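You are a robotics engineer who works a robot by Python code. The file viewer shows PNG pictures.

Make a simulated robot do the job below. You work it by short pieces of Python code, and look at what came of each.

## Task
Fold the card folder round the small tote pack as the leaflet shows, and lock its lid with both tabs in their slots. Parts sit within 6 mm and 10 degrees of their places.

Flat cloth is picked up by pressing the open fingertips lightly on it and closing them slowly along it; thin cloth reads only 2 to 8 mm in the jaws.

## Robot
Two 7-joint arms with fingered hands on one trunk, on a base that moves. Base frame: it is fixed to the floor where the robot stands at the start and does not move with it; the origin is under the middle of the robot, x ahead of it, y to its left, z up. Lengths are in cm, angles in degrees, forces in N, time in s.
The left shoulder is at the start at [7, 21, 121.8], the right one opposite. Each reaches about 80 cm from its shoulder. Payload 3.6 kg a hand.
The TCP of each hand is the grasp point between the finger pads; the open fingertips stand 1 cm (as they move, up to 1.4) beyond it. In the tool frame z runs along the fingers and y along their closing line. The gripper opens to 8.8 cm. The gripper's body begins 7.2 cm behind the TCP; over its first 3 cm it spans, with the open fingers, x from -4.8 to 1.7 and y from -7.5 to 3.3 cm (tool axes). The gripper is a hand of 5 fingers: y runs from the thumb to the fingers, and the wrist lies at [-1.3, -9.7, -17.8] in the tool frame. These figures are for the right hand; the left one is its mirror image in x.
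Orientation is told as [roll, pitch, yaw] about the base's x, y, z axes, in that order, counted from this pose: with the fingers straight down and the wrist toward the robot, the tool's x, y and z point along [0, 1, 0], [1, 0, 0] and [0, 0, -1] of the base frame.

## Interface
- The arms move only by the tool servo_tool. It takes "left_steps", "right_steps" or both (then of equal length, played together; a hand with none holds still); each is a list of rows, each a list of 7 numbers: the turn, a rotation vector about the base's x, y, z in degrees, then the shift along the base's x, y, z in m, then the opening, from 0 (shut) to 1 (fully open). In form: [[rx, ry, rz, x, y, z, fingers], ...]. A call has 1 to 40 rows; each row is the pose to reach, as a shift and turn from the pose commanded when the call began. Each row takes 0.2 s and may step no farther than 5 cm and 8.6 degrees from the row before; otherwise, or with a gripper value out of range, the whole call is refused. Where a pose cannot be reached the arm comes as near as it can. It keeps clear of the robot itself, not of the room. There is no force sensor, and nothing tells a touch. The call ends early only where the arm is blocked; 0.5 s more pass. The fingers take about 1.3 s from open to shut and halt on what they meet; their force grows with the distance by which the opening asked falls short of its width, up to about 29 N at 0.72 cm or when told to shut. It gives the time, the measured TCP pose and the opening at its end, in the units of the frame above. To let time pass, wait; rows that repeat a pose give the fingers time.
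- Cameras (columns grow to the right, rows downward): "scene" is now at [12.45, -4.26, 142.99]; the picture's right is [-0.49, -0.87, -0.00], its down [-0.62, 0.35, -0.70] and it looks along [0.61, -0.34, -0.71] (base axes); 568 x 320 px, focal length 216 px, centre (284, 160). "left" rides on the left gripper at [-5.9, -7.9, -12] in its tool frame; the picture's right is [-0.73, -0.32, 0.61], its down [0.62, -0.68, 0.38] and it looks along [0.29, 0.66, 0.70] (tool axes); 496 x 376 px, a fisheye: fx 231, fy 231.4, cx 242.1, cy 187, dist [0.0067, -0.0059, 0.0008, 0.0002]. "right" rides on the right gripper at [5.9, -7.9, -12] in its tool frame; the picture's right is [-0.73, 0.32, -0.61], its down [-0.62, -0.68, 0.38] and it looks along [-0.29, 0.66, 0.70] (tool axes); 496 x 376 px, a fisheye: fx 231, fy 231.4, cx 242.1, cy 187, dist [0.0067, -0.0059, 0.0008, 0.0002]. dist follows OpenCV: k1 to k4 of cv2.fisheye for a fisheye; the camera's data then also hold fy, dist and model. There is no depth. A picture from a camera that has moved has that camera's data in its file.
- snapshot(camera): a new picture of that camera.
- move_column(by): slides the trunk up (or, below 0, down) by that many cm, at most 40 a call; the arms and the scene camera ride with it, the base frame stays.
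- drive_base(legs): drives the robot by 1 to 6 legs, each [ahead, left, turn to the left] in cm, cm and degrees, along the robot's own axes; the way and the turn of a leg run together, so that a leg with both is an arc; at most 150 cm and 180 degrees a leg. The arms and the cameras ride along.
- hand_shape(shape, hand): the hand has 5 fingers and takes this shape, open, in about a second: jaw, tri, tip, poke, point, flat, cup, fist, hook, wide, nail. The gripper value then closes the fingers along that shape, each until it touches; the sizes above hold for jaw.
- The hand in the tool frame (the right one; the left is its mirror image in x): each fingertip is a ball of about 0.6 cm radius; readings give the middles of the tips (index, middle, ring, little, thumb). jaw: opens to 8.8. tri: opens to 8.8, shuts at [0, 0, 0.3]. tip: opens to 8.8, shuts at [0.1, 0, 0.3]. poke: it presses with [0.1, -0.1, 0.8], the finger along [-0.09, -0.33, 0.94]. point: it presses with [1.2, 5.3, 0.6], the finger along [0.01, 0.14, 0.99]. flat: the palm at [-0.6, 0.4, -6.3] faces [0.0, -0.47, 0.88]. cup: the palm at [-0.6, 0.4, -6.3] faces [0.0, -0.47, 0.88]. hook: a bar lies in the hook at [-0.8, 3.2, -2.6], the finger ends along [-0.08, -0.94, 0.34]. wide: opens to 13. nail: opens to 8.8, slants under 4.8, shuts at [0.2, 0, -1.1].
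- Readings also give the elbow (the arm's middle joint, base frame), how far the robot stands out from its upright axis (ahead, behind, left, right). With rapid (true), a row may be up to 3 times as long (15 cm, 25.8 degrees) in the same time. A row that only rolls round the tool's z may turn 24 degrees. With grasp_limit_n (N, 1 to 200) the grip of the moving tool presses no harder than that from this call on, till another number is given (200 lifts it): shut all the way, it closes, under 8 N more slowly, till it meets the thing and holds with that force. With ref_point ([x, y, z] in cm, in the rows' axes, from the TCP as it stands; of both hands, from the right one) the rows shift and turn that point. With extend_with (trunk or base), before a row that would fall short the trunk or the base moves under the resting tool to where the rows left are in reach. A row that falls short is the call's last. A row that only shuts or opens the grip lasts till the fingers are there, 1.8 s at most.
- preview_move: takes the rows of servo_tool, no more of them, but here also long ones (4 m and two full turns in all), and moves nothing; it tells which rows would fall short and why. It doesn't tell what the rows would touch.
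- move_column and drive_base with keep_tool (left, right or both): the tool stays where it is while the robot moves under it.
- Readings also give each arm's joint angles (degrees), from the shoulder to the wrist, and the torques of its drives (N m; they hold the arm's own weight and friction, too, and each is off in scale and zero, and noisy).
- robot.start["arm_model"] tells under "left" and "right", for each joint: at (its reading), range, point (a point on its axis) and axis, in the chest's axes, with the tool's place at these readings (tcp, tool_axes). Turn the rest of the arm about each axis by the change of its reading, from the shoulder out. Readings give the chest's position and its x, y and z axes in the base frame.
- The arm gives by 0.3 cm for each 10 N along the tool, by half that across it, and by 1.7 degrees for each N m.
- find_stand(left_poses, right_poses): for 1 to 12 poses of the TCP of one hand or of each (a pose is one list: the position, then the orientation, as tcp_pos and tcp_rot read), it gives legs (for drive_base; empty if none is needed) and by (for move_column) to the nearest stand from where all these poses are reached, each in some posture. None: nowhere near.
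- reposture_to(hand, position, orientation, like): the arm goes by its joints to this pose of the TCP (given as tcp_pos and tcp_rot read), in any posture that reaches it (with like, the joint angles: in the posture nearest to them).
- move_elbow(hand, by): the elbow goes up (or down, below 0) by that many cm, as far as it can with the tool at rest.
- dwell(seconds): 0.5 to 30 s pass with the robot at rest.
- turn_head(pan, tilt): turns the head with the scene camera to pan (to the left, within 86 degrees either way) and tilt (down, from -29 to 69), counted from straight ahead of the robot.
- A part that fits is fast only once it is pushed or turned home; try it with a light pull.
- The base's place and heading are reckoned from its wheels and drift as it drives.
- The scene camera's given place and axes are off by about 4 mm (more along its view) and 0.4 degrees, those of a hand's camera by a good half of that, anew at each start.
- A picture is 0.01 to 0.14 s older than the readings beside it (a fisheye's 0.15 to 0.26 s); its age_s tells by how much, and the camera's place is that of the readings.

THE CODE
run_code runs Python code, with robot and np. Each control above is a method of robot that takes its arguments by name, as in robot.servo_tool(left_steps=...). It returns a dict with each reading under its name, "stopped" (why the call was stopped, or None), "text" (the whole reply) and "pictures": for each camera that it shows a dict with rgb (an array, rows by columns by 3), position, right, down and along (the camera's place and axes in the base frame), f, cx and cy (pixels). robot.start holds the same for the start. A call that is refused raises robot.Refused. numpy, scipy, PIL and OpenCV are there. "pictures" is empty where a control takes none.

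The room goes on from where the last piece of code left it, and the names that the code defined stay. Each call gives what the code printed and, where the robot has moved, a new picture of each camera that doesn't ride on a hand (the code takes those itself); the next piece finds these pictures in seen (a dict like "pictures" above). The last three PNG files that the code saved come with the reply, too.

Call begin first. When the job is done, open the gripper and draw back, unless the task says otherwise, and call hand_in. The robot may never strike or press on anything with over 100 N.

Request:
begin()

```text
The code runs in /workdir/runs/start0.
time_s: 0.0
left_tcp_pos: [56.52, -6.64, 113.99]
left_tcp_rot: [0.1, 0.1, -0.1]
left_finger_gap: 8.78
left_shape: jaw
left_fingertips: [[-0.49, 4.87, 0.2], [0.92, 5.01, 0.25], [2.33, 4.97, -0.07], [3.69, 4.79, -1.68], [0.01, -4.98, 0.11]]
left_joint angles: [108.1, 7.7, -94.8, 83.5, 71.9, -80.9, 78.1]
left_joint torques: [12.94, 0.99, 6.15, -2.48, -0.5, 0.4, -0.01]
left_elbow: [36.33, 22.03, 131.13]
right_tcp_pos: [34.73, -45.15, 114.03]
right_tcp_rot: [0.1, 0.1, 0.0]
right_finger_gap: 8.73
right_shape: jaw
right_fingertips: [[0.52, 4.92, 0.2], [-0.82, 4.99, 0.35], [-2.34, 5.06, -0.02], [-3.61, 4.84, -1.56], [-0.02, -5.08, 0.05]]
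right_joint angles: [-65.8, 68.6, 94.1, 125.9, 89.2, -81.0, 14.7]
right_joint torques: [1.98, 5.08, 6.98, -0.55, -0.03, 0.44, 0.0]
right_elbow: [-1.1, -50.64, 118.52]
trunk travel left (down, up): [-75.4, 18.6]
robot x, y, heading: [-0.02, 0.02, -0.2]
stands out: [62.9, 26.7, 28.1, 56.7]
chest position: [0.2, -0.22, 121.76]
chest axes: [[1.0, 0.0, -0.0021], [0.0, 1.0, 0.0018], [0.0021, -0.0018, 1.0]]
head pan, tilt: [-29.2, 45.3]
at 0 s; pictures: scene
```

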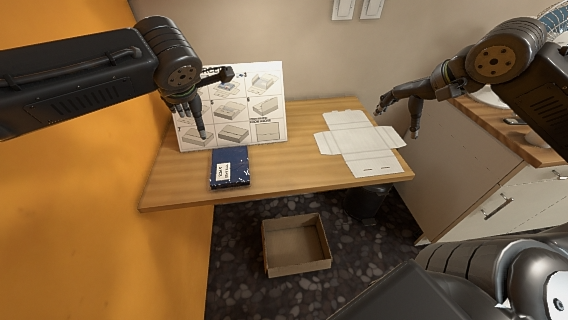

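```python
from PIL import Image
import cv2, json
def save(p, name, s=2):
    im = Image.fromarray(p['rgb'])
    im = im.resize((im.width*s, im.height*s), Image.LANCZOS)
    im.save(name)
print(robot.start.keys())
print(robot.start['arm_model'])
for c in ['scene','left','right']:
    r = robot.snapshot(camera=c)
    p = r['pictures'][c]
    print({k:v for k,v in p.items() if k!='rgb'})
    save(p, c+'.png', 3 if c=='scene' else 2)
```

```text
dict_keys(['stopped', 'text', 'time_s', 'left_tcp_pos', 'left_tcp_rot', 'left_finger_gap', 'left_shape', 'left_fingertips', 'left_joint angles', 'left_joint torques', 'left_elbow', 'right_tcp_pos', 'right_tcp_rot', 'right_finger_gap', 'right_shape', 'right_fingertips', 'right_joint angles', 'right_joint torques', 'right_elbow', 'trunk travel left (down, up)', 'robot x, y, heading', 'stands out', 'chest position', 'chest axes', 'head pan, tilt', 'pictures', 'arm_model'])
{'left': {'at': [108.06, 7.73, -94.81, 83.52, 71.91, -80.87, 78.1], 'range': [[-66.0, 170.0], [-23.0, 147.0], [-147.0, 147.0], [2.0, 144.0], [-164.0, 164.0], [-81.0, 81.0], [-172.0, 172.0]], 'point': [[6.75, 14.45, 0.0], [6.75, 21.25, -0.01], [15.41, 22.49, 2.83], [36.08, 22.51, 9.36], [41.16, 14.23, 10.26], [46.28, -4.9, 10.24], [49.61, -4.91, 5.86]], 'axis': [[0.0, -1.0, 0.0018], [-0.312, 0.0017, 0.9501], [-0.9415, -0.135, -0.3089], [0.3002, 0.0813, -0.9504], [-0.2587, 0.966, 0.001], [-0.7795, -0.2082, -0.5908], [-0.6043, 0.0016, 0.7968]], 'slides': [False, False, False, False, False, False, False], 'tcp': [56.03, -6.2, -7.51], 'tool_axes': [[-0.0006, 1.0, -0.0025], [1.0, 0.0006, 0.0031], [0.0031, -0.0025, -1.0]]}, 'right': {'at': [-65.76, 68.63, 94.15, 125.9, 89.18, -80.96, 14.73], 'range': [[-66.0, 170.0], [-23.0, 147.0], [-147.0, 147.0], [2.0, 144.0], [-164.0, 164.0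], [-81.0, 81.0], [-172.0, 172.0]], 'point': [[6.75, -14.02, 0.05], [6.75, -20.81, 0.07], [3.69, -29.38, -1.3], [-1.06, -50.44, -3.18], [7.53, -50.91, 1.44], [24.48, -45.91, 10.38], [27.8, -45.91, 5.99]], 'axis': [[0.0, -1.0, 0.0018], [-0.4125, 0.0016, 0.911], [-0.3319, -0.9315, -0.1486], [-0.4727, 0.0279, 0.8808], [0.8559, 0.2525, 0.4513], [0.203, -0.9667, 0.1558], [0.6043, -0.0015, -0.7968]], 'slides': [False, False, False, False, False, False, False], 'tcp': [34.22, -44.68, -7.38], 'tool_axes': [[-0.0004, 1.0, -0.0022], [1.0, 0.0004, 0.0031], [0.0031, -0.0022, -1.0]]}}
{'position': array([ 12.45,  -4.26, 142.99]), 'right': array([-4.885e-01, -8.726e-01, -6.000e-04]), 'down': array([-0.6218,  0.3485, -0.7014]), 'along': array([ 0.6122, -0.3423, -0.7128]), 'f': 215.5, 'cx': 284.0, 'cy': 160.0, 'age_s': 0.063}
{'position': array([ 48.51, -12.55, 126.28]), 'right': array([-0.3239, -0.726 , -0.6067]), 'down': array([-0.6817,  0.6236, -0.3825]), 'along': array([ 0.6561,  0.2898, -0.6969]), 'f': 231.0, 'cx': 242.1, 'cy': 187.0, 'fy': 231.4, 'dist': array([ 0.0067, -0.0059,  0.0008,  0.0002]), 'model': 'fisheye', 'age_s': 0.191}
{'position': array([ 26.76, -39.12, 126.02]), 'right': array([ 0.3233, -0.7269,  0.6058]), 'down': array([-0.6817, -0.6229, -0.3836]), 'along': array([ 0.6563, -0.289 , -0.697 ]), 'f': 231.0, 'cx': 242.1, 'cy': 187.0, 'fy': 231.4, 'dist': array([ 0.0067, -0.0059,  0.0008,  0.0002]), 'model': 'fisheye', 'age_s': 0.221}
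at 0 s; pictures: scene.png, left.png, right.png
```

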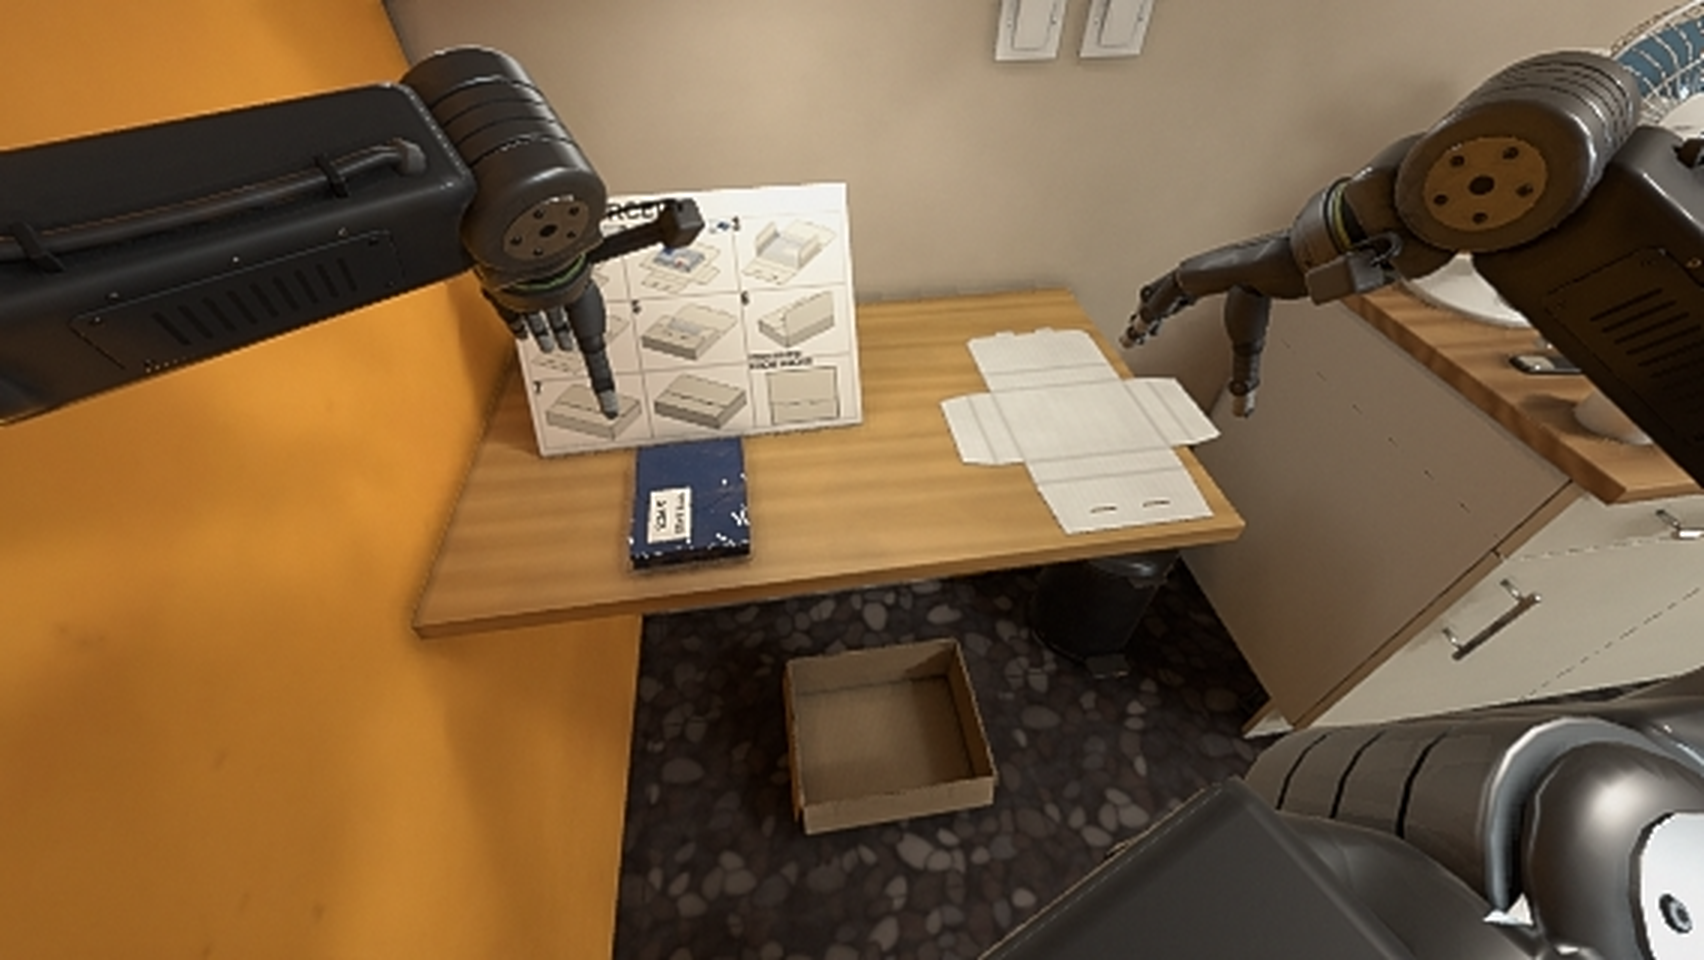

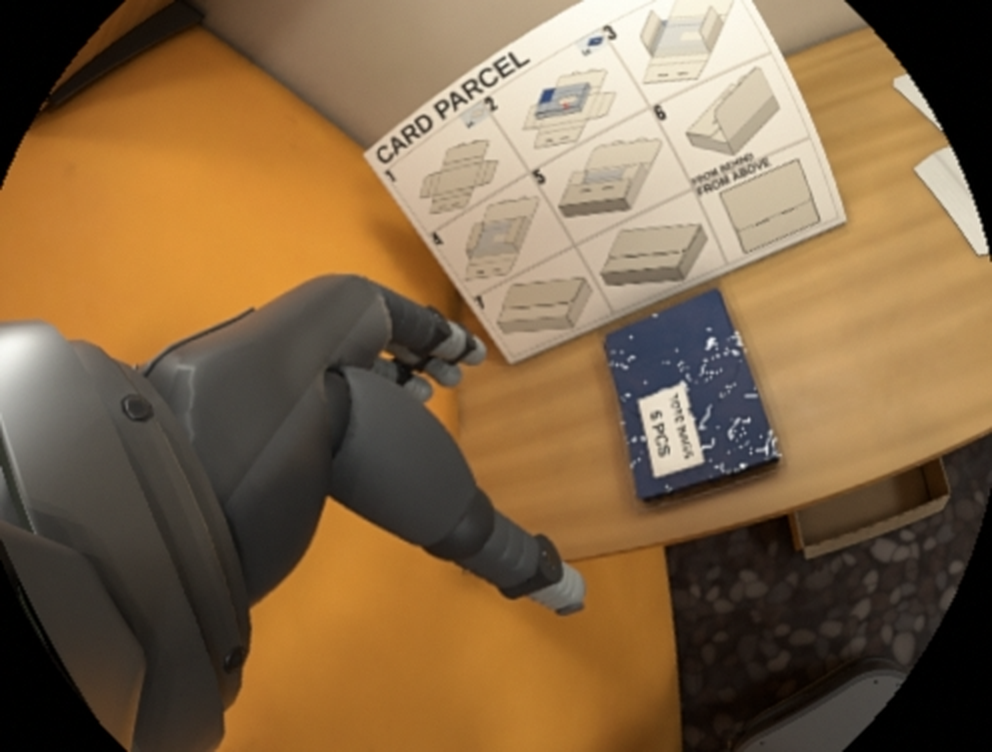

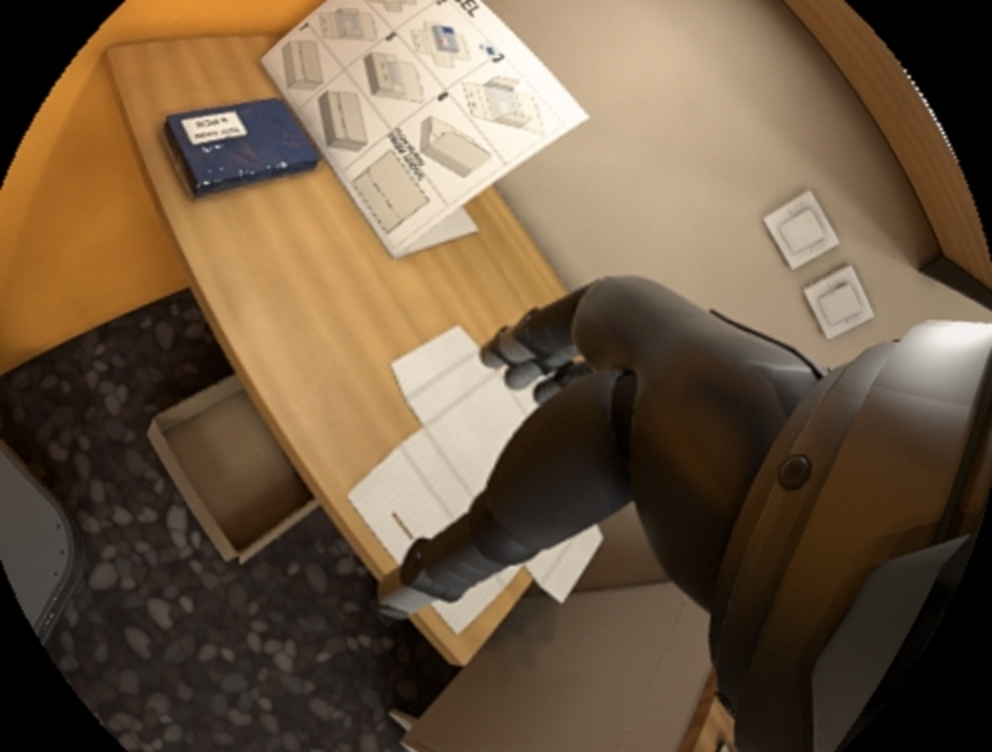

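```python
from scipy.spatial.transform import Rotation as Rot
R0 = np.array([[0,1,0],[1,0,0],[0,0,-1.]]).T
def rpy2R(rpy): return Rot.from_euler('xyz', rpy, degrees=True).as_matrix()@R0
def R2rpy(R): return Rot.from_matrix(R@R0.T).as_euler('xyz', degrees=True)
def ray(p,u,v):
    if p.get('model')=='fisheye':
        x=(u-p['cx'])/p['f']; y=(v-p['cy'])/p['fy']
        td=np.hypot(x,y); th=td; k=p['dist']
        for _ in range(10):
            th=td/(1+k[0]*th**2+k[1]*th**4+k[2]*th**6+k[3]*th**8)
        s=np.sin(th)/max(td,1e-9)
        d=np.array([x*s,y*s,np.cos(th)])
    else:
        d=np.array([(u-p['cx'])/p['f'],(v-p['cy'])/p['f'],1.]); d/=np.linalg.norm(d)
    return np.array(p['position']), d[0]*p['right']+d[1]*p['down']+d[2]*p['along']
def proj(p,X):
    X=np.asarray(X,float); d=X-p['position']
    x=d@p['right']; y=d@p['down']; z=d@p['along']
    if p.get('model')=='fisheye':
        r=np.hypot(x,y); th=np.arctan2(r,z); k=p['dist']
        td=th*(1+k[0]*th**2+k[1]*th**4+k[2]*th**6+k[3]*th**8)
        s=td/np.maximum(r,1e-9)
        return np.stack([p['cx']+p['f']*x*s, p['cy']+p['fy']*y*s],-1)
    return np.stack([p['cx']+p['f']*x/z, p['cy']+p['f']*y/z],-1)
def onz(p,u,v,z):
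    o,d=ray(p,u,v); return o+d*(z-o[2])/d[2]
def tri(obs):
    A=np.zeros((3,3)); b=np.zeros(3)
    for p,u,v in obs:
        o,d=ray(p,u,v); M=np.eye(3)-np.outer(d,d); A+=M; b+=M@o
    X=np.linalg.solve(A,b)
    return X, [np.round(proj(p,X)-[u,v],1) for p,u,v in obs]
def snap(c): return robot.snapshot(camera=c)['pictures'][c]
np.set_printoptions(precision=2, suppress=True, linewidth=160)
S0=snap('scene'); L0=snap('left'); Rr0=snap('right')
print('leaflet br', tri([(S0,862/3,423/3),(L0,846/2,222/2),(Rr0,395/2,256/2)]))
print('leaflet bl', tri([(S0,541/3,456/3),(L0,511/2,362/2),(Rr0,262/2,61/2)]))
print('leaflet tr', tri([(S0,846/3,183/3),(Rr0,589/2,117/2)]))
print('table fl', tri([(S0,414/3,627/3),(Rr0,106/2,46/2)]))
print('table fr', tri([(S0,1245/3,524/3),(Rr0,461/2,664/2)]))
print('folder front-left', tri([(S0,1066/3,533/3),(Rr0,349/2,496/2)]))
print('folder front-right', tri([(S0,1213/3,515/3),(Rr0,458/2,632/2)]))
print('folder left flap', tri([(S0,942/3,401/3),(Rr0,459/2,326/2)]))
print('pack fr top', tri([(S0,750/3,540/3),(L0,779/2,455/2),(Rr0,194/2,187/2)]))
print('pack fl top', tri([(S0,630/3,553/3),(L0,641/2,498/2),(Rr0,167/2,116/2)]))
```

```text
leaflet br (array([ 69.72, -37.97,  86.28]), [array([0.3, 0.2]), array([-0.3,  0.2]), array([ 0.3, -0.4])])
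leaflet bl (array([85.93,  1.04, 84.89]), [array([0.5, 0.1]), array([-0.8,  1.1]), array([ 0.8, -0.1])])
leaflet tr (array([ 83.85, -43.29, 111.77]), [array([-0.2,  0.9]), array([ 1.2, -0.4])])
table fl (array([65.56, 17.45, 85.29]), [array([ 0. , -0.1]), array([-0.1,  0.1])])
table fr (array([ 32.14, -65.32,  88.19]), [array([-0.2,  0. ]), array([0.2, 0.3])])
folder front-left (array([ 41.72, -48.67,  86.18]), [array([0.4, 0.4]), array([ 0.4, -0.9])])
folder front-right (array([ 35.1 , -64.18,  87.42]), [array([-0.2,  0. ]), array([0.2, 0.2])])
folder left flap (array([ 68.11, -49.84,  86.24]), [array([0.2, 0.8]), array([ 1. , -0.8])])
pack fr top (array([ 56.66, -16.31,  87.99]), [array([0.2, 1.1]), array([0.5, 2.3]), array([ 2.9, -1.7])])
pack fl top (array([61.47, -4.65, 87.76]), [array([0.9, 0.8]), array([-1. ,  0.5]), array([ 1. , -0.9])])
at 0 s; pictures: none, as the robot has not moved
```

```python
ST={'r':robot.snapshot(camera='scene')}
CMD={}
def sync(h=None, r=None):
    r = r or ST['r']
    for hh in ([h] if h else ['left','right']):
        g = CMD[hh][2] if hh in CMD else 1.0
        CMD[hh]=[np.array(r[hh+'_tcp_pos'],float), rpy2R(r[hh+'_tcp_rot']), g]
sync()
def rep(r, hands=('left','right')):
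    ST['r']=r
    s='t=%.1f stopped=%s'%(r['time_s'], r['stopped'])
    for h in hands:
        s+='\n  %s pos %s rot %s gap %s | err %s | q %s'%(h, r[h+'_tcp_pos'], r[h+'_tcp_rot'], r[h+'_finger_gap'], np.round(np.array(r[h+'_tcp_pos'])-CMD[h][0],2), r[h+'_joint angles'])
    print(s)
def interp(h, wps, step=3.0, astep=7.0, counts=None):
    # wps: list of (pos,R,g); returns list of abs poses
    p,R,g=CMD[h]; out=[]; ns=[]
    for i,(p2,R2,g2) in enumerate(wps):
        p2=p if p2 is None else np.array(p2,float); R2=R if R2 is None else R2; g2=g if g2 is None else g2
        rv=Rot.from_matrix(R2@R.T).as_rotvec()
        n=max(1,int(np.ceil(max(np.linalg.norm(p2-p)/step, np.degrees(np.linalg.norm(rv))/astep))))
        if counts: n=counts[i]
        ns.append(n)
        for k in range(1,n+1):
            t=k/n
            out.append((p+(p2-p)*t, Rot.from_rotvec(rv*t).as_matrix()@R, g+(g2-g)*t))
        p,R,g=p2,R2,g2
    return out, ns
def rows(h, poses):
    p,R,g=CMD[h]
    return [list(map(float,np.r_[np.degrees(Rot.from_matrix(R2@R.T).as_rotvec()), (p2-p)/100, np.clip(g2,0,1)])) for p2,R2,g2 in poses]
def play(paths, quiet=False, **kw):
    n=max(len(v) for v in paths.values())
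    paths={h:list(v)+[v[-1]]*(n-len(v)) for h,v in paths.items()}
    for i in range(0,n,40):
        a={h+'_steps':rows(h,v[i:i+40]) for h,v in paths.items()}
        r=robot.servo_tool(**a, **kw); ST['r']=r
        for h,v in paths.items(): CMD[h]=list(v[i:i+40][-1])
        if r['stopped']:
            print('STOPPED', r['text'][:600]); rep(r, list(paths))
            for h in paths: sync(h,r)
            return r
    if not quiet: rep(r, list(paths))
    return r
def go(h, *wps, step=3.0, astep=7.0, quiet=False, **kw):
    return play({h:interp(h,wps,step,astep)[0]}, quiet=quiet, **kw)
def prev(h,*wps):
    r=robot.preview_move(**{h+'_steps':rows(h,interp(h,wps,1000,1000)[0])}); print(r['text']); return r
CAMT={'left':(np.array([-5.9,-7.9,-12]), np.array([[-0.73,-0.32,0.61],[0.62,-0.68,0.38],[0.29,0.66,0.70]]).T),
      'right':(np.array([5.9,-7.9,-12]), np.array([[-0.73,0.32,-0.61],[-0.62,-0.68,0.38],[-0.29,0.66,0.70]]).T)}
for h,p in (('left',L0),('right',Rr0)):
    Rt=CMD[h][1]; Rc=np.stack([p['right'],p['down'],p['along']],1)
    M=Rt.T@Rc; U,_,V=np.linalg.svd(M)
    CAMT[h]=(Rt.T@(p['position']-CMD[h][0]), U@V); print(CAMT[h])
def campose(h, pos, target, up):
    a=np.array(target,float)-pos; a/=np.linalg.norm(a)
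    r=np.cross(a,up); r/=np.linalg.norm(r); d=np.cross(a,r)
    Rt=np.stack([r,d,a],1)@CAMT[h][1].T
    return np.array(pos)-Rt@CAMT[h][0], Rt
c=np.array([85,-21,99.]); n=np.array([-0.8,0.32,0.5])
p,R=campose('left', c+n*26, c, [0,0,1]); print(p,R2rpy(R))
prev('left',(p,R,1))
```

```text
Traceback (most recent call last):
  File "code3", line 9, in <module>
    sync()
    ~~~~^^
  File "code3", line 8, in sync
    CMD[hh]=[np.array(r[hh+'_tcp_pos'],float), rpy2R(r[hh+'_tcp_rot']), g]
                      ~^^^^^^^^^^^^^^^
KeyError: 'left_tcp_pos'
at 0 s; pictures: none, as the robot has not moved
```

```python
print(ST['r'].keys())
ST['r']=robot.start
sync()
def rep(r, hands=('left','right')):
    ST['r']=r
    s='t=%.1f stopped=%s'%(r['time_s'], r['stopped'])
    for h in hands:
        s+='\n  %s pos %s rot %s gap %s | err %s | q %s'%(h, r[h+'_tcp_pos'], r[h+'_tcp_rot'], r[h+'_finger_gap'], np.round(np.array(r[h+'_tcp_pos'])-CMD[h][0],2), r[h+'_joint angles'])
    print(s)
def interp(h, wps, step=3.0, astep=7.0, counts=None):
    p,R,g=CMD[h]; out=[]; ns=[]
    for i,(p2,R2,g2) in enumerate(wps):
        p2=p if p2 is None else np.array(p2,float); R2=R if R2 is None else R2; g2=g if g2 is None else g2
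        rv=Rot.from_matrix(R2@R.T).as_rotvec()
        n=max(1,int(np.ceil(max(np.linalg.norm(p2-p)/step, np.degrees(np.linalg.norm(rv))/astep))))
        if counts: n=counts[i]
        ns.append(n)
        for k in range(1,n+1):
            t=k/n
            out.append((p+(p2-p)*t, Rot.from_rotvec(rv*t).as_matrix()@R, g+(g2-g)*t))
        p,R,g=p2,R2,g2
    return out, ns
def rows(h, poses):
    p,R,g=CMD[h]
    return [list(map(float,np.r_[np.degrees(Rot.from_matrix(R2@R.T).as_rotvec()), (p2-p)/100, np.clip(g2,0,1)])) for p2,R2,g2 in poses]
def play(paths, quiet=False, **kw):
    n=max(len(v) for v in paths.values())
    paths={h:list(v)+[v[-1]]*(n-len(v)) for h,v in paths.items()}
    for i in range(0,n,40):
        a={h+'_steps':rows(h,v[i:i+40]) for h,v in paths.items()}
        r=robot.servo_tool(**a, **kw); ST['r']=r
        for h,v in paths.items(): CMD[h]=list(v[i:i+40][-1])
        if r['stopped']:
            print('STOPPED', r['text'][:600]); rep(r, list(paths))
            for h in paths: sync(h,r)
            return r
    if not quiet: rep(r, list(paths))
    return r
def go(h, *wps, step=3.0, astep=7.0, quiet=False, **kw):
    return play({h:interp(h,wps,step,astep)[0]}, quiet=quiet, **kw)
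def prev(h,*wps):
    r=robot.preview_move(**{h+'_steps':rows(h,interp(h,wps,1000,1000)[0])}); print(r['text']); return r
CAMT={}
for h,p in (('left',L0),('right',Rr0)):
    Rt=CMD[h][1]; Rc=np.stack([p['right'],p['down'],p['along']],1)
    M=Rt.T@Rc; U,_,V=np.linalg.svd(M)
    CAMT[h]=(Rt.T@(p['position']-CMD[h][0]), U@V); print(CAMT[h])
def campose(h, pos, target, up):
    a=np.array(target,float)-pos; a/=np.linalg.norm(a)
    r=np.cross(a,up); r/=np.linalg.norm(r); d=np.cross(a,r)
    Rt=np.stack([r,d,a],1)@CAMT[h][1].T
    return np.array(pos)-Rt@CAMT[h][0], Rt
c=np.array([85,-21,99.]); n=np.array([-0.8,0.32,0.5])
p,R=campose('left', c+n*26, c, [0,0,1]); print(p,R2rpy(R))
prev('left',(p,R,1))
```

```text
dict_keys(['stopped', 'text', 'taken', 'pictures'])
(array([ -5.9 ,  -8.02, -12.29]), array([[-0.73,  0.62,  0.29],
       [-0.32, -0.68,  0.66],
       [ 0.61,  0.38,  0.7 ]]))
(array([  6.05,  -7.99, -11.97]), array([[-0.73, -0.62, -0.29],
       [ 0.32, -0.68,  0.66],
       [-0.61,  0.38,  0.7 ]]))
[ 75.1  -17.65 101.67] [-45.04 -15.09  -2.35]
left hand would fall short: row 1 (row 1: the arm is stretched; short by 2.7 cm and 5.0 degrees; no clear posture reaches the last pose from here; it does with the base 10.0 cm ahead and 0.0 to the left; with extend_with the robot looks for a place from which the rows are in reach)
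left fingertips at the last pose, as now bent (base frame): [[79.6, -18.2, 103.2], [80.0, -17.3, 102.2], [80.3, -16.1, 101.5], [80.1, -14.0, 101.6], [70.1, -17.4, 100.4]]
at 0 s; pictures: scene
```

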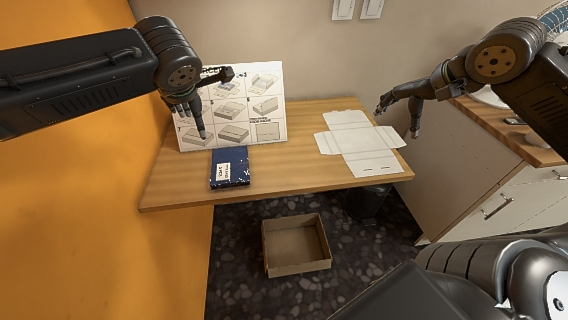

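```python
CAMT['left']=(np.array([-5.9,-7.9,-12]),CAMT['left'][1]); CAMT['right']=(np.array([5.9,-7.9,-12]),CAMT['right'][1])
U=np.array([0.927,-0.375,0]); V=np.array([0.375,0.927,0])
def uv(X): return np.round([X@U,X@V,X[2]],1)
for nm,(a,b,z) in {'box fl':(805,833,0),'box fr':(993,803,0),'bin pedal':(1105,675,2),'cab corner':(1245,738,0),'cab top corner':(1620,503,90),'wall base':(640,615,0),'wall base2':(612,955,0),'tbl fl':(414,627,85.7),'tbl fr':(1245,524,85.7),'tbl br':(1070,288,85.7)}.items():
    X=onz(S0,a/3,b/3,z); print(nm,X,uv(X))
ims=[]
for pan,tilt in [(-75,50),(-21,69),(40,55)]:
    r=robot.turn_head(pan=pan,tilt=tilt); p=r['pictures'].get('scene') or snap('scene'); ims.append(p)
    save(p,'h%d.png'%len(ims),2)
r=robot.turn_head(pan=-29,tilt=45)
```

```text
box fl [ 52.67 -15.82   0.  ] [54.8  5.1  0. ]
box fr [ 38.67 -52.47   0.  ] [ 55.5 -34.1   0. ]
bin pedal [ 48.05 -92.5    2.  ] [ 79.2 -67.7   2. ]
cab corner [  22.11 -109.9     0.  ] [ 61.7 -93.6   0. ]
cab top corner [  13.15 -102.32   90.  ] [ 50.6 -89.9  90. ]
wall base [119.4   -1.49   0.  ] [111.2  43.4   0. ]
wall base2 [51.66 23.42  0.  ] [39.1 41.1  0. ]
tbl fl [65.13 17.3  85.7 ] [53.9 40.5 85.7]
tbl fr [ 33.   -68.19  85.7 ] [ 56.2 -50.8  85.7]
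tbl br [ 84.21 -88.26  85.7 ] [111.2 -50.2  85.7]
at 7 s; pictures: scene, h1.png, h2.png, h3.png
```

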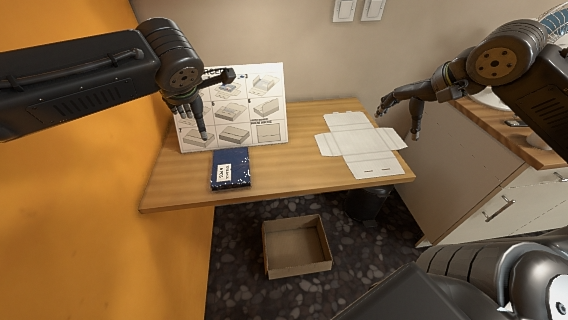

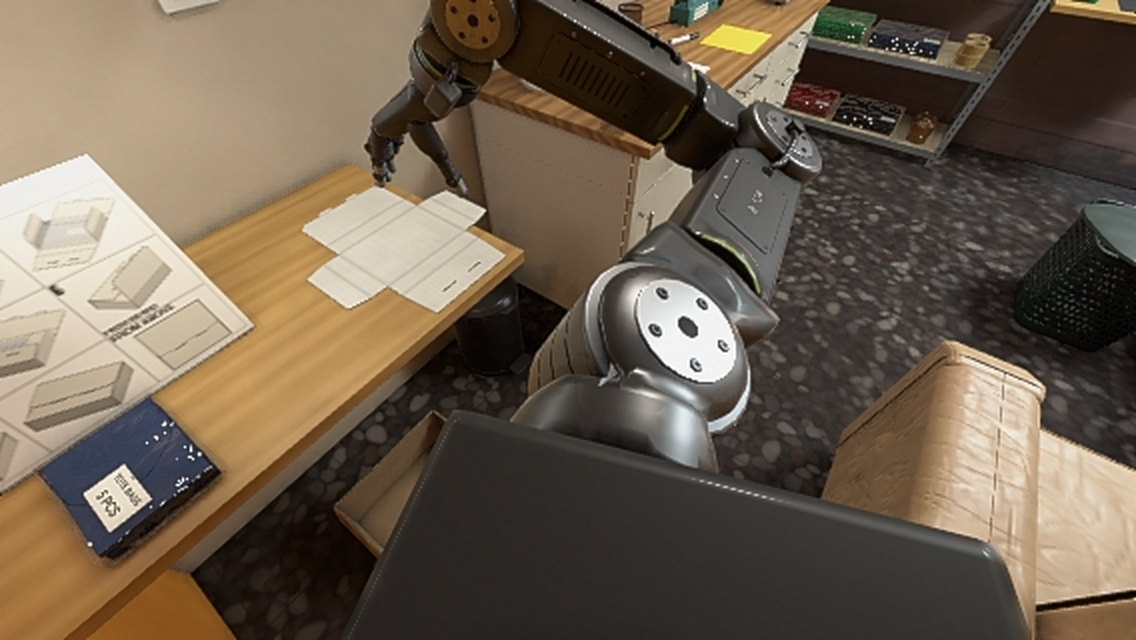

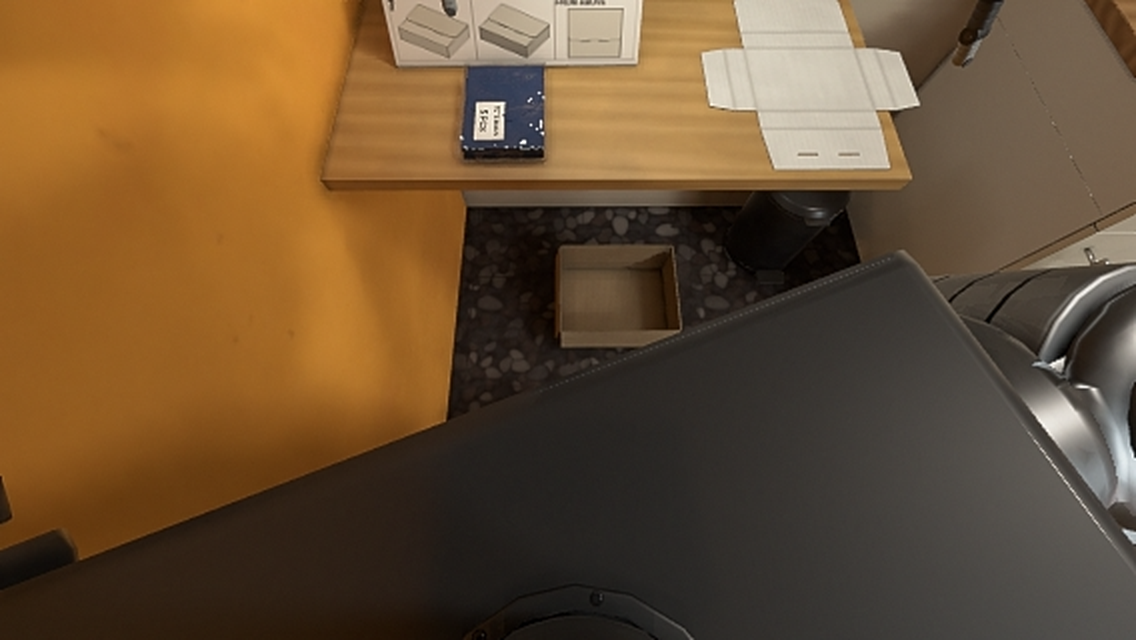

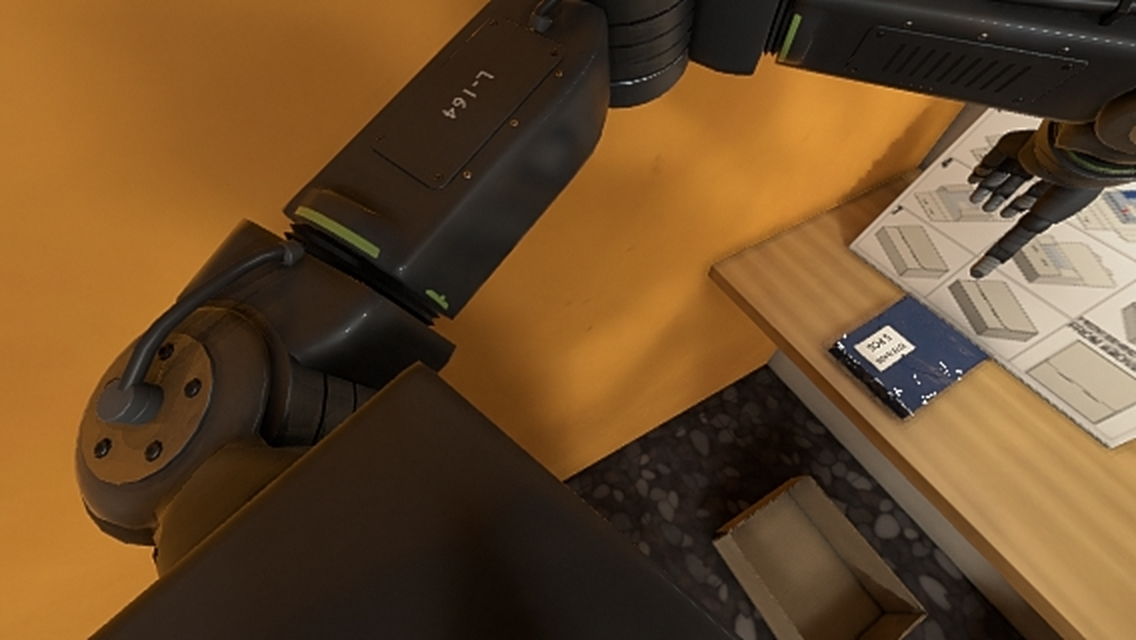

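```python
p=ims[0]
for z in (45,80,90,100):
    print(z,[uv(onz(p,a/2,b/2,z)) for a,b in [(945,342),(1045,385),(830,480),(840,432)]])
r=robot.turn_head(pan=-86,tilt=35); p2=r['pictures'].get('scene') or snap('scene'); save(p2,'h1.png',2)
r=robot.turn_head(pan=-86,tilt=62); p3=r['pictures'].get('scene') or snap('scene'); save(p3,'h2.png',2)
r=robot.turn_head(pan=-29,tilt=45)
print(r['text'])
```

```text
45 [array([ -31.1, -127.2,   45. ]), array([ -54.1, -127.1,   45. ]), array([-16.5, -67.5,  45. ]), array([-15.1, -80.9,  45. ])]
80 [array([-16.4, -83.1,  80. ]), array([-31.2, -83. ,  80. ]), array([ -7.1, -44.9,  80. ]), array([ -6.2, -53.4,  80. ])]
90 [array([-12.2, -70.5,  90. ]), array([-24.6, -70.4,  90. ]), array([ -4.4, -38.4,  90. ]), array([ -3.6, -45.6,  90. ])]
100 [array([ -8. , -57.9, 100. ]), array([-18.1, -57.8, 100. ]), array([ -1.7, -31.9, 100. ]), array([ -1.1, -37.7, 100. ])]
time_s: 11.3
left_tcp_pos: [56.47, -6.66, 114.01]
left_tcp_rot: [0.1, 0.1, -0.1]
left_finger_gap: 8.78
left_shape: jaw
left_fingertips: [[-0.49, 4.87, 0.2], [0.92, 5.01, 0.25], [2.33, 4.97, -0.07], [3.69, 4.79, -1.68], [0.01, -4.98, 0.11]]
left_joint angles: [108.1, 7.7, -94.8, 83.5, 72.0, -81.0, 78.1]
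left_joint torques: [12.75, 0.94, 6.0, -2.59, -0.51, 0.45, -0.01]
left_elbow: [36.4, 22.01, 131.12]
right_tcp_pos: [34.76, -45.15, 114.04]
right_tcp_rot: [0.1, 0.1, 0.0]
right_finger_gap: 8.73
right_shape: jaw
right_fingertips: [[0.52, 4.92, 0.2], [-0.82, 4.99, 0.35], [-2.34, 5.06, -0.02], [-3.61, 4.84, -1.56], [-0.02, -5.08, 0.05]]
right_joint angles: [-65.7, 68.7, 94.1, 125.8, 89.2, -81.0, 14.8]
right_joint torques: [1.71, 5.43, 7.2, -0.4, -0.02, 0.43, 0.03]
right_elbow: [-0.74, -50.64, 118.61]
trunk travel left (down, up): [-75.4, 18.6]
robot x, y, heading: [-0.02, 0.02, -0.2]
stands out: [62.9, 26.7, 28.0, 56.7]
chest position: [0.2, -0.22, 121.76]
chest axes: [[1.0, 0.0, -0.0021], [0.0, 1.0, 0.0018], [0.0021, -0.0018, 1.0]]
head pan, tilt: [-29.1, 45.1]
at 11 s; pictures: scene, h1.png, h2.png
```

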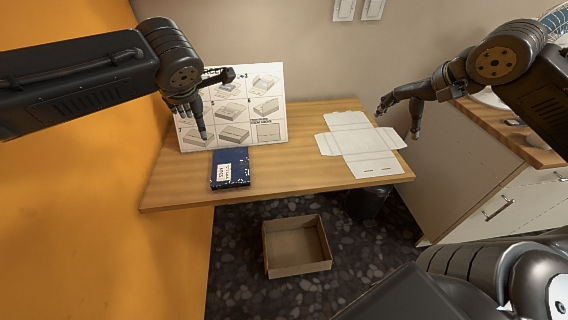

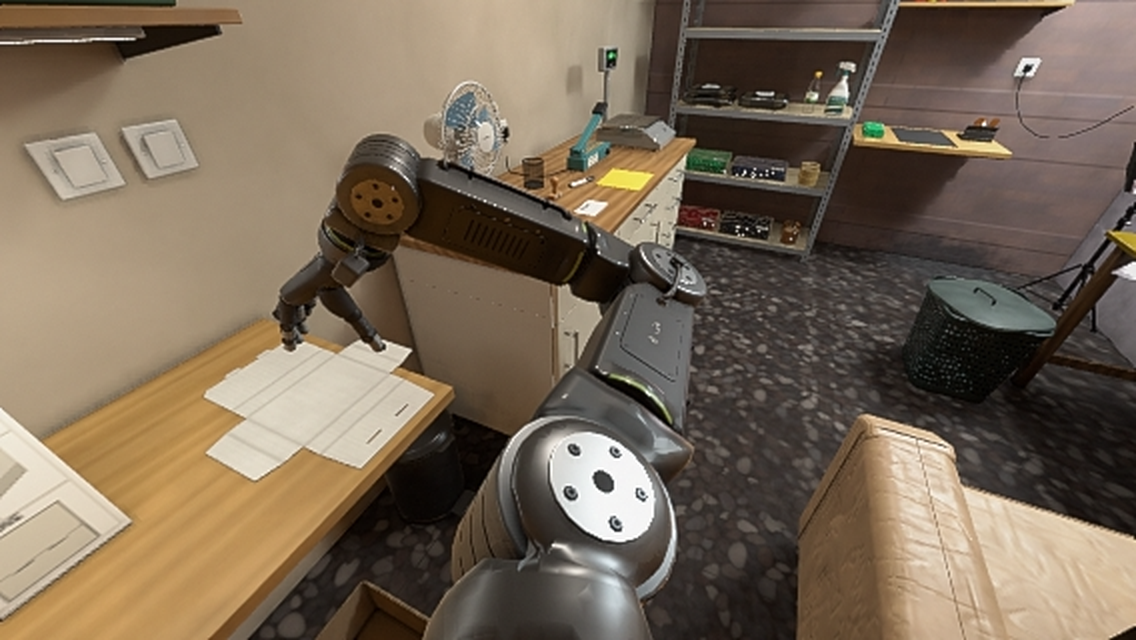

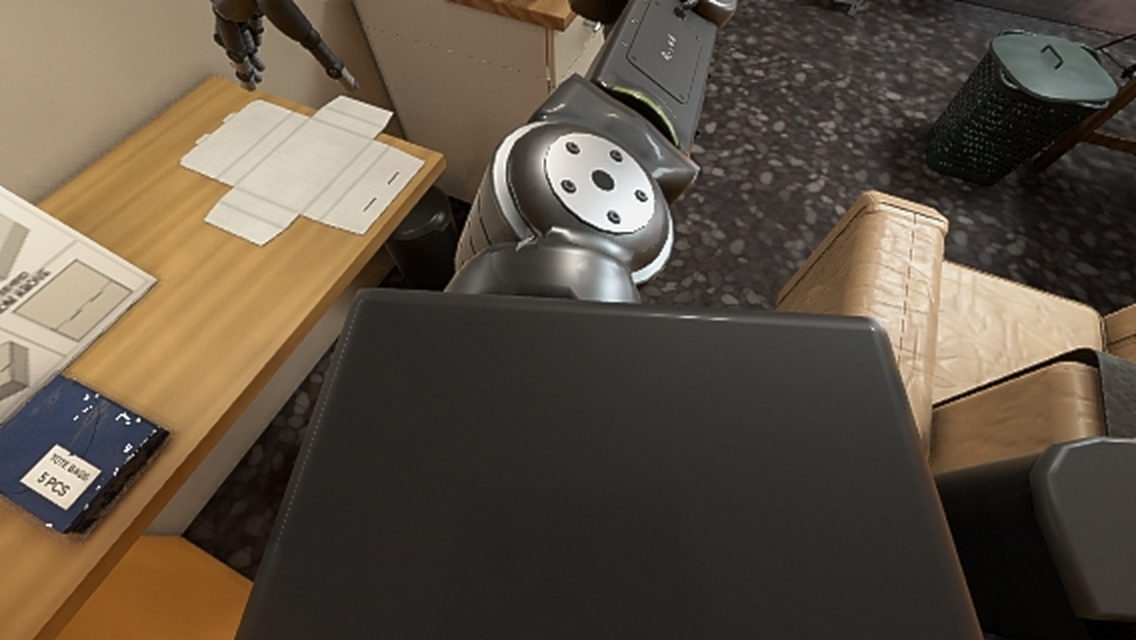

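```python
r=robot.drive_base(legs=[[8,-3,0],[0,0,-21.5],[9,-8,0]]); ST['r']=r; sync(); rep(r)
print(r['robot x, y, heading'], r['stands out'], r['left_elbow'], r['right_elbow'])
r=robot.turn_head(pan=0,tilt=45)
```

```text
t=15.2 stopped=None
  left pos [63.04, -41.17, 114.07] rot [0.2, 0.0, -22.1] gap 8.78 | err [0. 0. 0.] | q [108.1, 7.7, -94.8, 83.5, 71.9, -80.9, 78.1]
  right pos [28.28, -68.55, 114.28] rot [0.2, 0.1, -22.2] gap 8.73 | err [0. 0. 0.] | q [-65.7, 68.7, 94.1, 125.8, 89.2, -81.0, 14.8]
[13.01, -13.81, -22.3] [62.8, 26.7, 28.1, 56.6] [55.6, -7.14, 131.17] [-6.45, -60.39, 118.47]
at 16 s; pictures: scene
```

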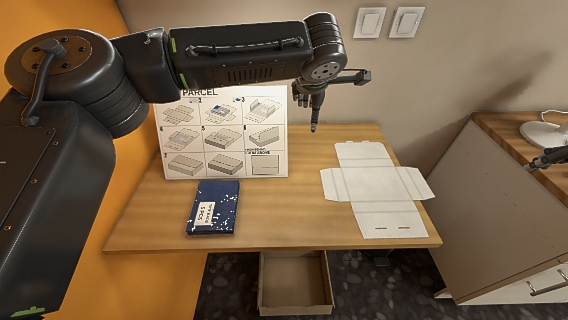

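```python
TH=np.radians(-22.3)
Tm=np.array([[np.cos(TH),-np.sin(TH),0],[np.sin(TH),np.cos(TH),0],[0,0,1]])
def T(X): return Tm.T@np.array(X,float)
def tp(p):
    q=dict(p)
    for k in ('position','right','down','along'): q[k]=T(p[k])
    return q
def snap(c): return tp(robot.snapshot(camera=c)['pictures'][c])
def meas(h,r=None):
    r=r or ST['r']; return T(r[h+'_tcp_pos']), Tm.T@rpy2R(r[h+'_tcp_rot'])
def sync(h=None, r=None):
    for hh in ([h] if h else ['left','right']):
        g = CMD[hh][2] if hh in CMD else 1.0
        CMD[hh]=[*meas(hh,r), g]
def tips(h,r=None):
    r=r or ST['r']; p,R=meas(h,r); return p+np.array(r[h+'_fingertips'])@R.T
def rep(r, hands=('left','right')):
    ST['r']=r
    s='t=%.1f stopped=%s chestz=%.1f'%(r['time_s'], r['stopped'], r['chest position'][2])
    for h in hands:
        p,R=meas(h,r)
        s+='\n  %s pos %s rpy %s gap %s | err %s %.1fdeg | q %s elbow %s'%(h, p, np.round(R2rpy(R),1), r[h+'_finger_gap'], np.round(p-CMD[h][0],2), np.degrees(Rot.from_matrix(R@CMD[h][1].T).magnitude()), r[h+'_joint angles'], np.round(T(r[h+'_elbow'])))
    print(s)
def rows(h, poses):
    p,R,g=CMD[h]
    return [list(map(float,np.r_[Tm@np.degrees(Rot.from_matrix(R2@R.T).as_rotvec()), Tm@(p2-p)/100, np.clip(g2,0,1)])) for p2,R2,g2 in poses]
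sync(); rep(ST['r'])
S1=snap('scene')
for nm,(a,b,z) in {'leaf bl':(165,181,85.7),'leaf br':(288,177,85.7),'tbl fl':(102,250,85.7),'tbl fr':(443,243,85.7),'tbl br':(378,123,85.7),'fold fl':(364,238,86),'fold fr':(429,237,86),'pack fl':(186,231,88),'pack fr':(235,230,88),'pack bl':(198,181,88),'pack br':(239,181,88)}.items():
    print(nm,onz(S1,a,b,z))
c=np.array([86.5,12.5,99.]); n=np.array([-0.866,0,0.5])
p,R=campose('left', c+n*27+[0,0,2], c+[0,3,-3], [0,0,1]); print(p,R2rpy(R))
prev('left',(p,R,1))
```

```text
t=15.2 stopped=None chestz=121.8
  left pos [ 73.95 -14.17 114.07] rpy [0.2 0.  0.2] gap 8.78 | err [0. 0. 0.] 0.0deg | q [108.1, 7.7, -94.8, 83.5, 71.9, -80.9, 78.1] elbow [ 54.  14. 131.]
  right pos [ 52.18 -52.69 114.28] rpy [0.2 0.1 0.1] gap 8.73 | err [0. 0. 0.] 0.0deg | q [-65.7, 68.7, 94.1, 125.8, 89.2, -81.0, 14.8] elbow [ 17. -58. 118.]
leaf bl [77.9  32.83 85.7 ]
leaf br [79.65 -9.29 85.7 ]
tbl fl [54.37 40.39 85.7 ]
tbl fr [ 56.25 -50.97  85.7 ]
tbl br [111.46 -50.3   85.7 ]
fold fl [ 57.52 -29.84  86.  ]
fold fr [ 57.8  -47.77  86.  ]
pack fl [58.57 18.68 88.  ]
pack fr [58.86  5.43 88.  ]
pack bl [76.01 20.34 88.  ]
pack br [76.    6.87 88.  ]
[ 73.3   13.36 102.8 ] [-42.36  -7.54  26.23]
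every row is in reach
left fingertips at the last pose, as now bent (base frame): [[77.7, -15.6, 103.6], [77.9, -14.7, 102.6], [77.9, -13.4, 101.9], [77.5, -11.4, 102.2], [67.9, -15.9, 102.1]]
at 16 s; pictures: scene
```

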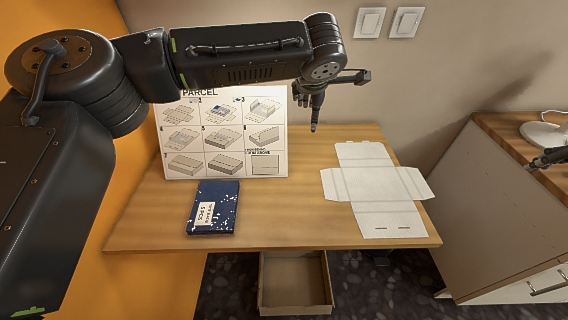

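```python
r=robot.drive_base(legs=[[4,-14,0]]); ST['r']=r; sync(); rep(r)
print(T(list(r['robot x, y, heading'][:2])+[0]), r['robot x, y, heading'])
p,R=campose('left', c+n*27+[0,-4,2], c+[0,3,-3], [0,0,1]); print(p,R2rpy(R))
pv=prev('left',(p,R,1))
```

```text
t=18.4 stopped=None chestz=121.8
  left pos [ 78.07 -29.13 113.83] rpy [ 0.2  0.1 -0.3] gap 8.78 | err [0. 0. 0.] 0.0deg | q [108.0, 7.6, -94.8, 83.3, 72.0, -80.9, 78.0] elbow [ 58.   0. 131.]
  right pos [ 56.23 -67.58 113.96] rpy [ 0.3  0.1 -0.2] gap 8.73 | err [0. 0. 0.] 0.0deg | q [-65.8, 68.7, 94.1, 125.7, 89.3, -81.0, 14.7] elbow [ 21. -73. 119.]
[ 21.68 -21.68   0.  ] [11.83, -28.28, -22.5]
[ 73.21  11.06 102.98] [-42.68  -8.45  35.63]
every row is in reach
left fingertips at the last pose, as now bent (base frame): [[76.7, -16.5, 104.1], [76.8, -15.6, 103.1], [76.6, -14.3, 102.4], [75.9, -12.4, 102.6], [67.1, -18.4, 102.4]]
at 18 s; pictures: scene
```

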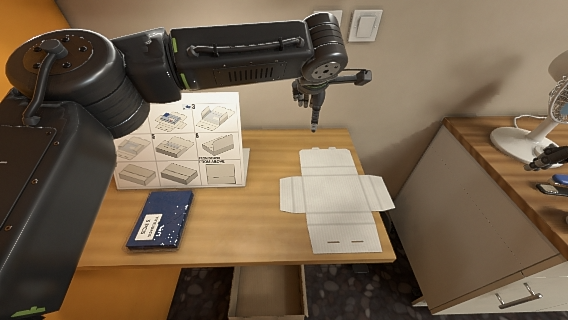

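```python
go('left',([70,-12,112],rpy2R([-20,-4,15]),1),(p,R,1))
L1=snap('left'); save(L1,'left.png',3)
```

```text
t=22.8 stopped=None chestz=121.9
  left pos [ 73.1   11.45 103.32] rpy [-42.6  -8.2  35.5] gap 8.78 | err [-0.11  0.38  0.34] 0.3deg | q [95.7, 90.1, -111.6, 124.4, 25.2, -34.5, 118.4] elbow [ 32.  30. 121.]
at 23 s; pictures: scene, left.png
```

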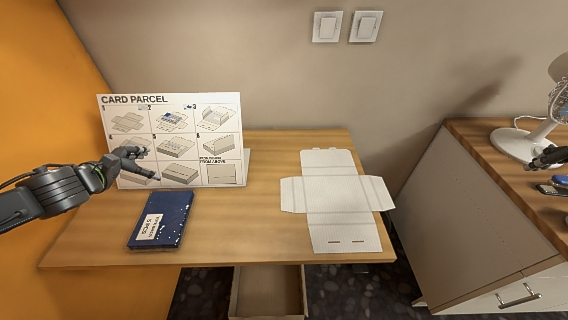

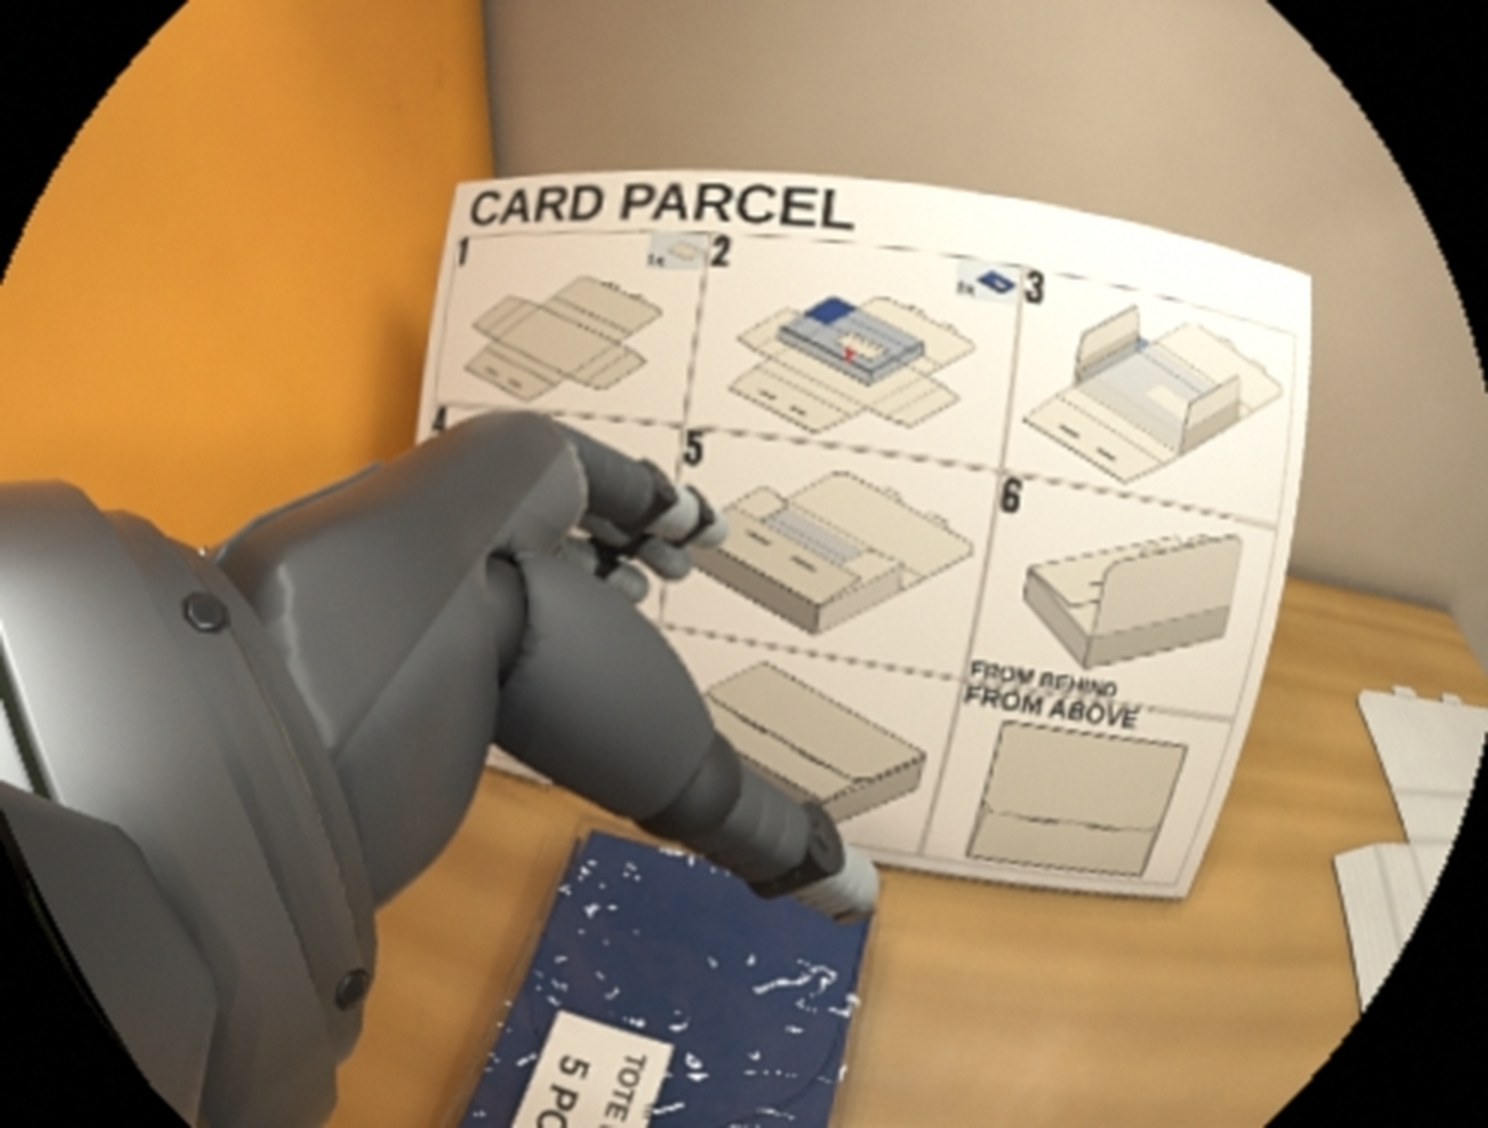

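```python
def rect(p,O,A,B,ar,br,res=30):
    # plane O + a*A + b*B ; a to the right, b upward
    a=np.arange(ar[0],ar[1],1/res); b=np.arange(br[1],br[0],-1/res)
    aa,bb=np.meshgrid(a,b)
    X=np.array(O,float)+aa[...,None]*np.array(A,float)+bb[...,None]*np.array(B,float)
    m=proj(p,X).astype(np.float32)
    return cv2.remap(p['rgb'],m[...,0],m[...,1],cv2.INTER_CUBIC)
LO=np.array([77.9,32.8,85.7]); LA=np.array([0.04,-1,0]); LB=np.array([0.5,0.02,0.866])
Ls=[]
for cp,tg in [(c+n*22+[0,-6,1], c+[0,2,-4]),(c+n*22+[-2,-8,-3], c+[-4,2,-11])]:
    p,R=campose('left', cp, tg, [0,0,1]); print(p, (p-LO)@n)
    go('left',(p,R,1)); print('tips off the leaflet', (tips('left')-LO)@n, tips('left')[:,2])
    Ls.append(snap('left'))
    break
Image.fromarray(rect(Ls[0],LO,LA,LB,(0,43),(0,30),35)).save('a.png')
Image.fromarray(rect(L0 and tp(L0),LO,LA,LB,(0,43),(0,30),35)).save('b.png')
```

```text
[77.1  10.08 99.37] 7.526828926184399
t=23.8 stopped=None chestz=122.2
  left pos [76.78 10.55 99.66] rpy [-42.5  -8.   41.8] gap 8.78 | err [-0.32  0.48  0.29] 0.1deg | q [92.8, 78.3, -116.2, 117.8, 11.2, -41.2, 138.7] elbow [ 38.  28. 121.]
tips off the leaflet [ 5.    4.92  5.25  6.71 10.7 ] [100.52  99.56  98.84  99.08  98.88]
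at 24 s; pictures: scene, a.png, b.png
```

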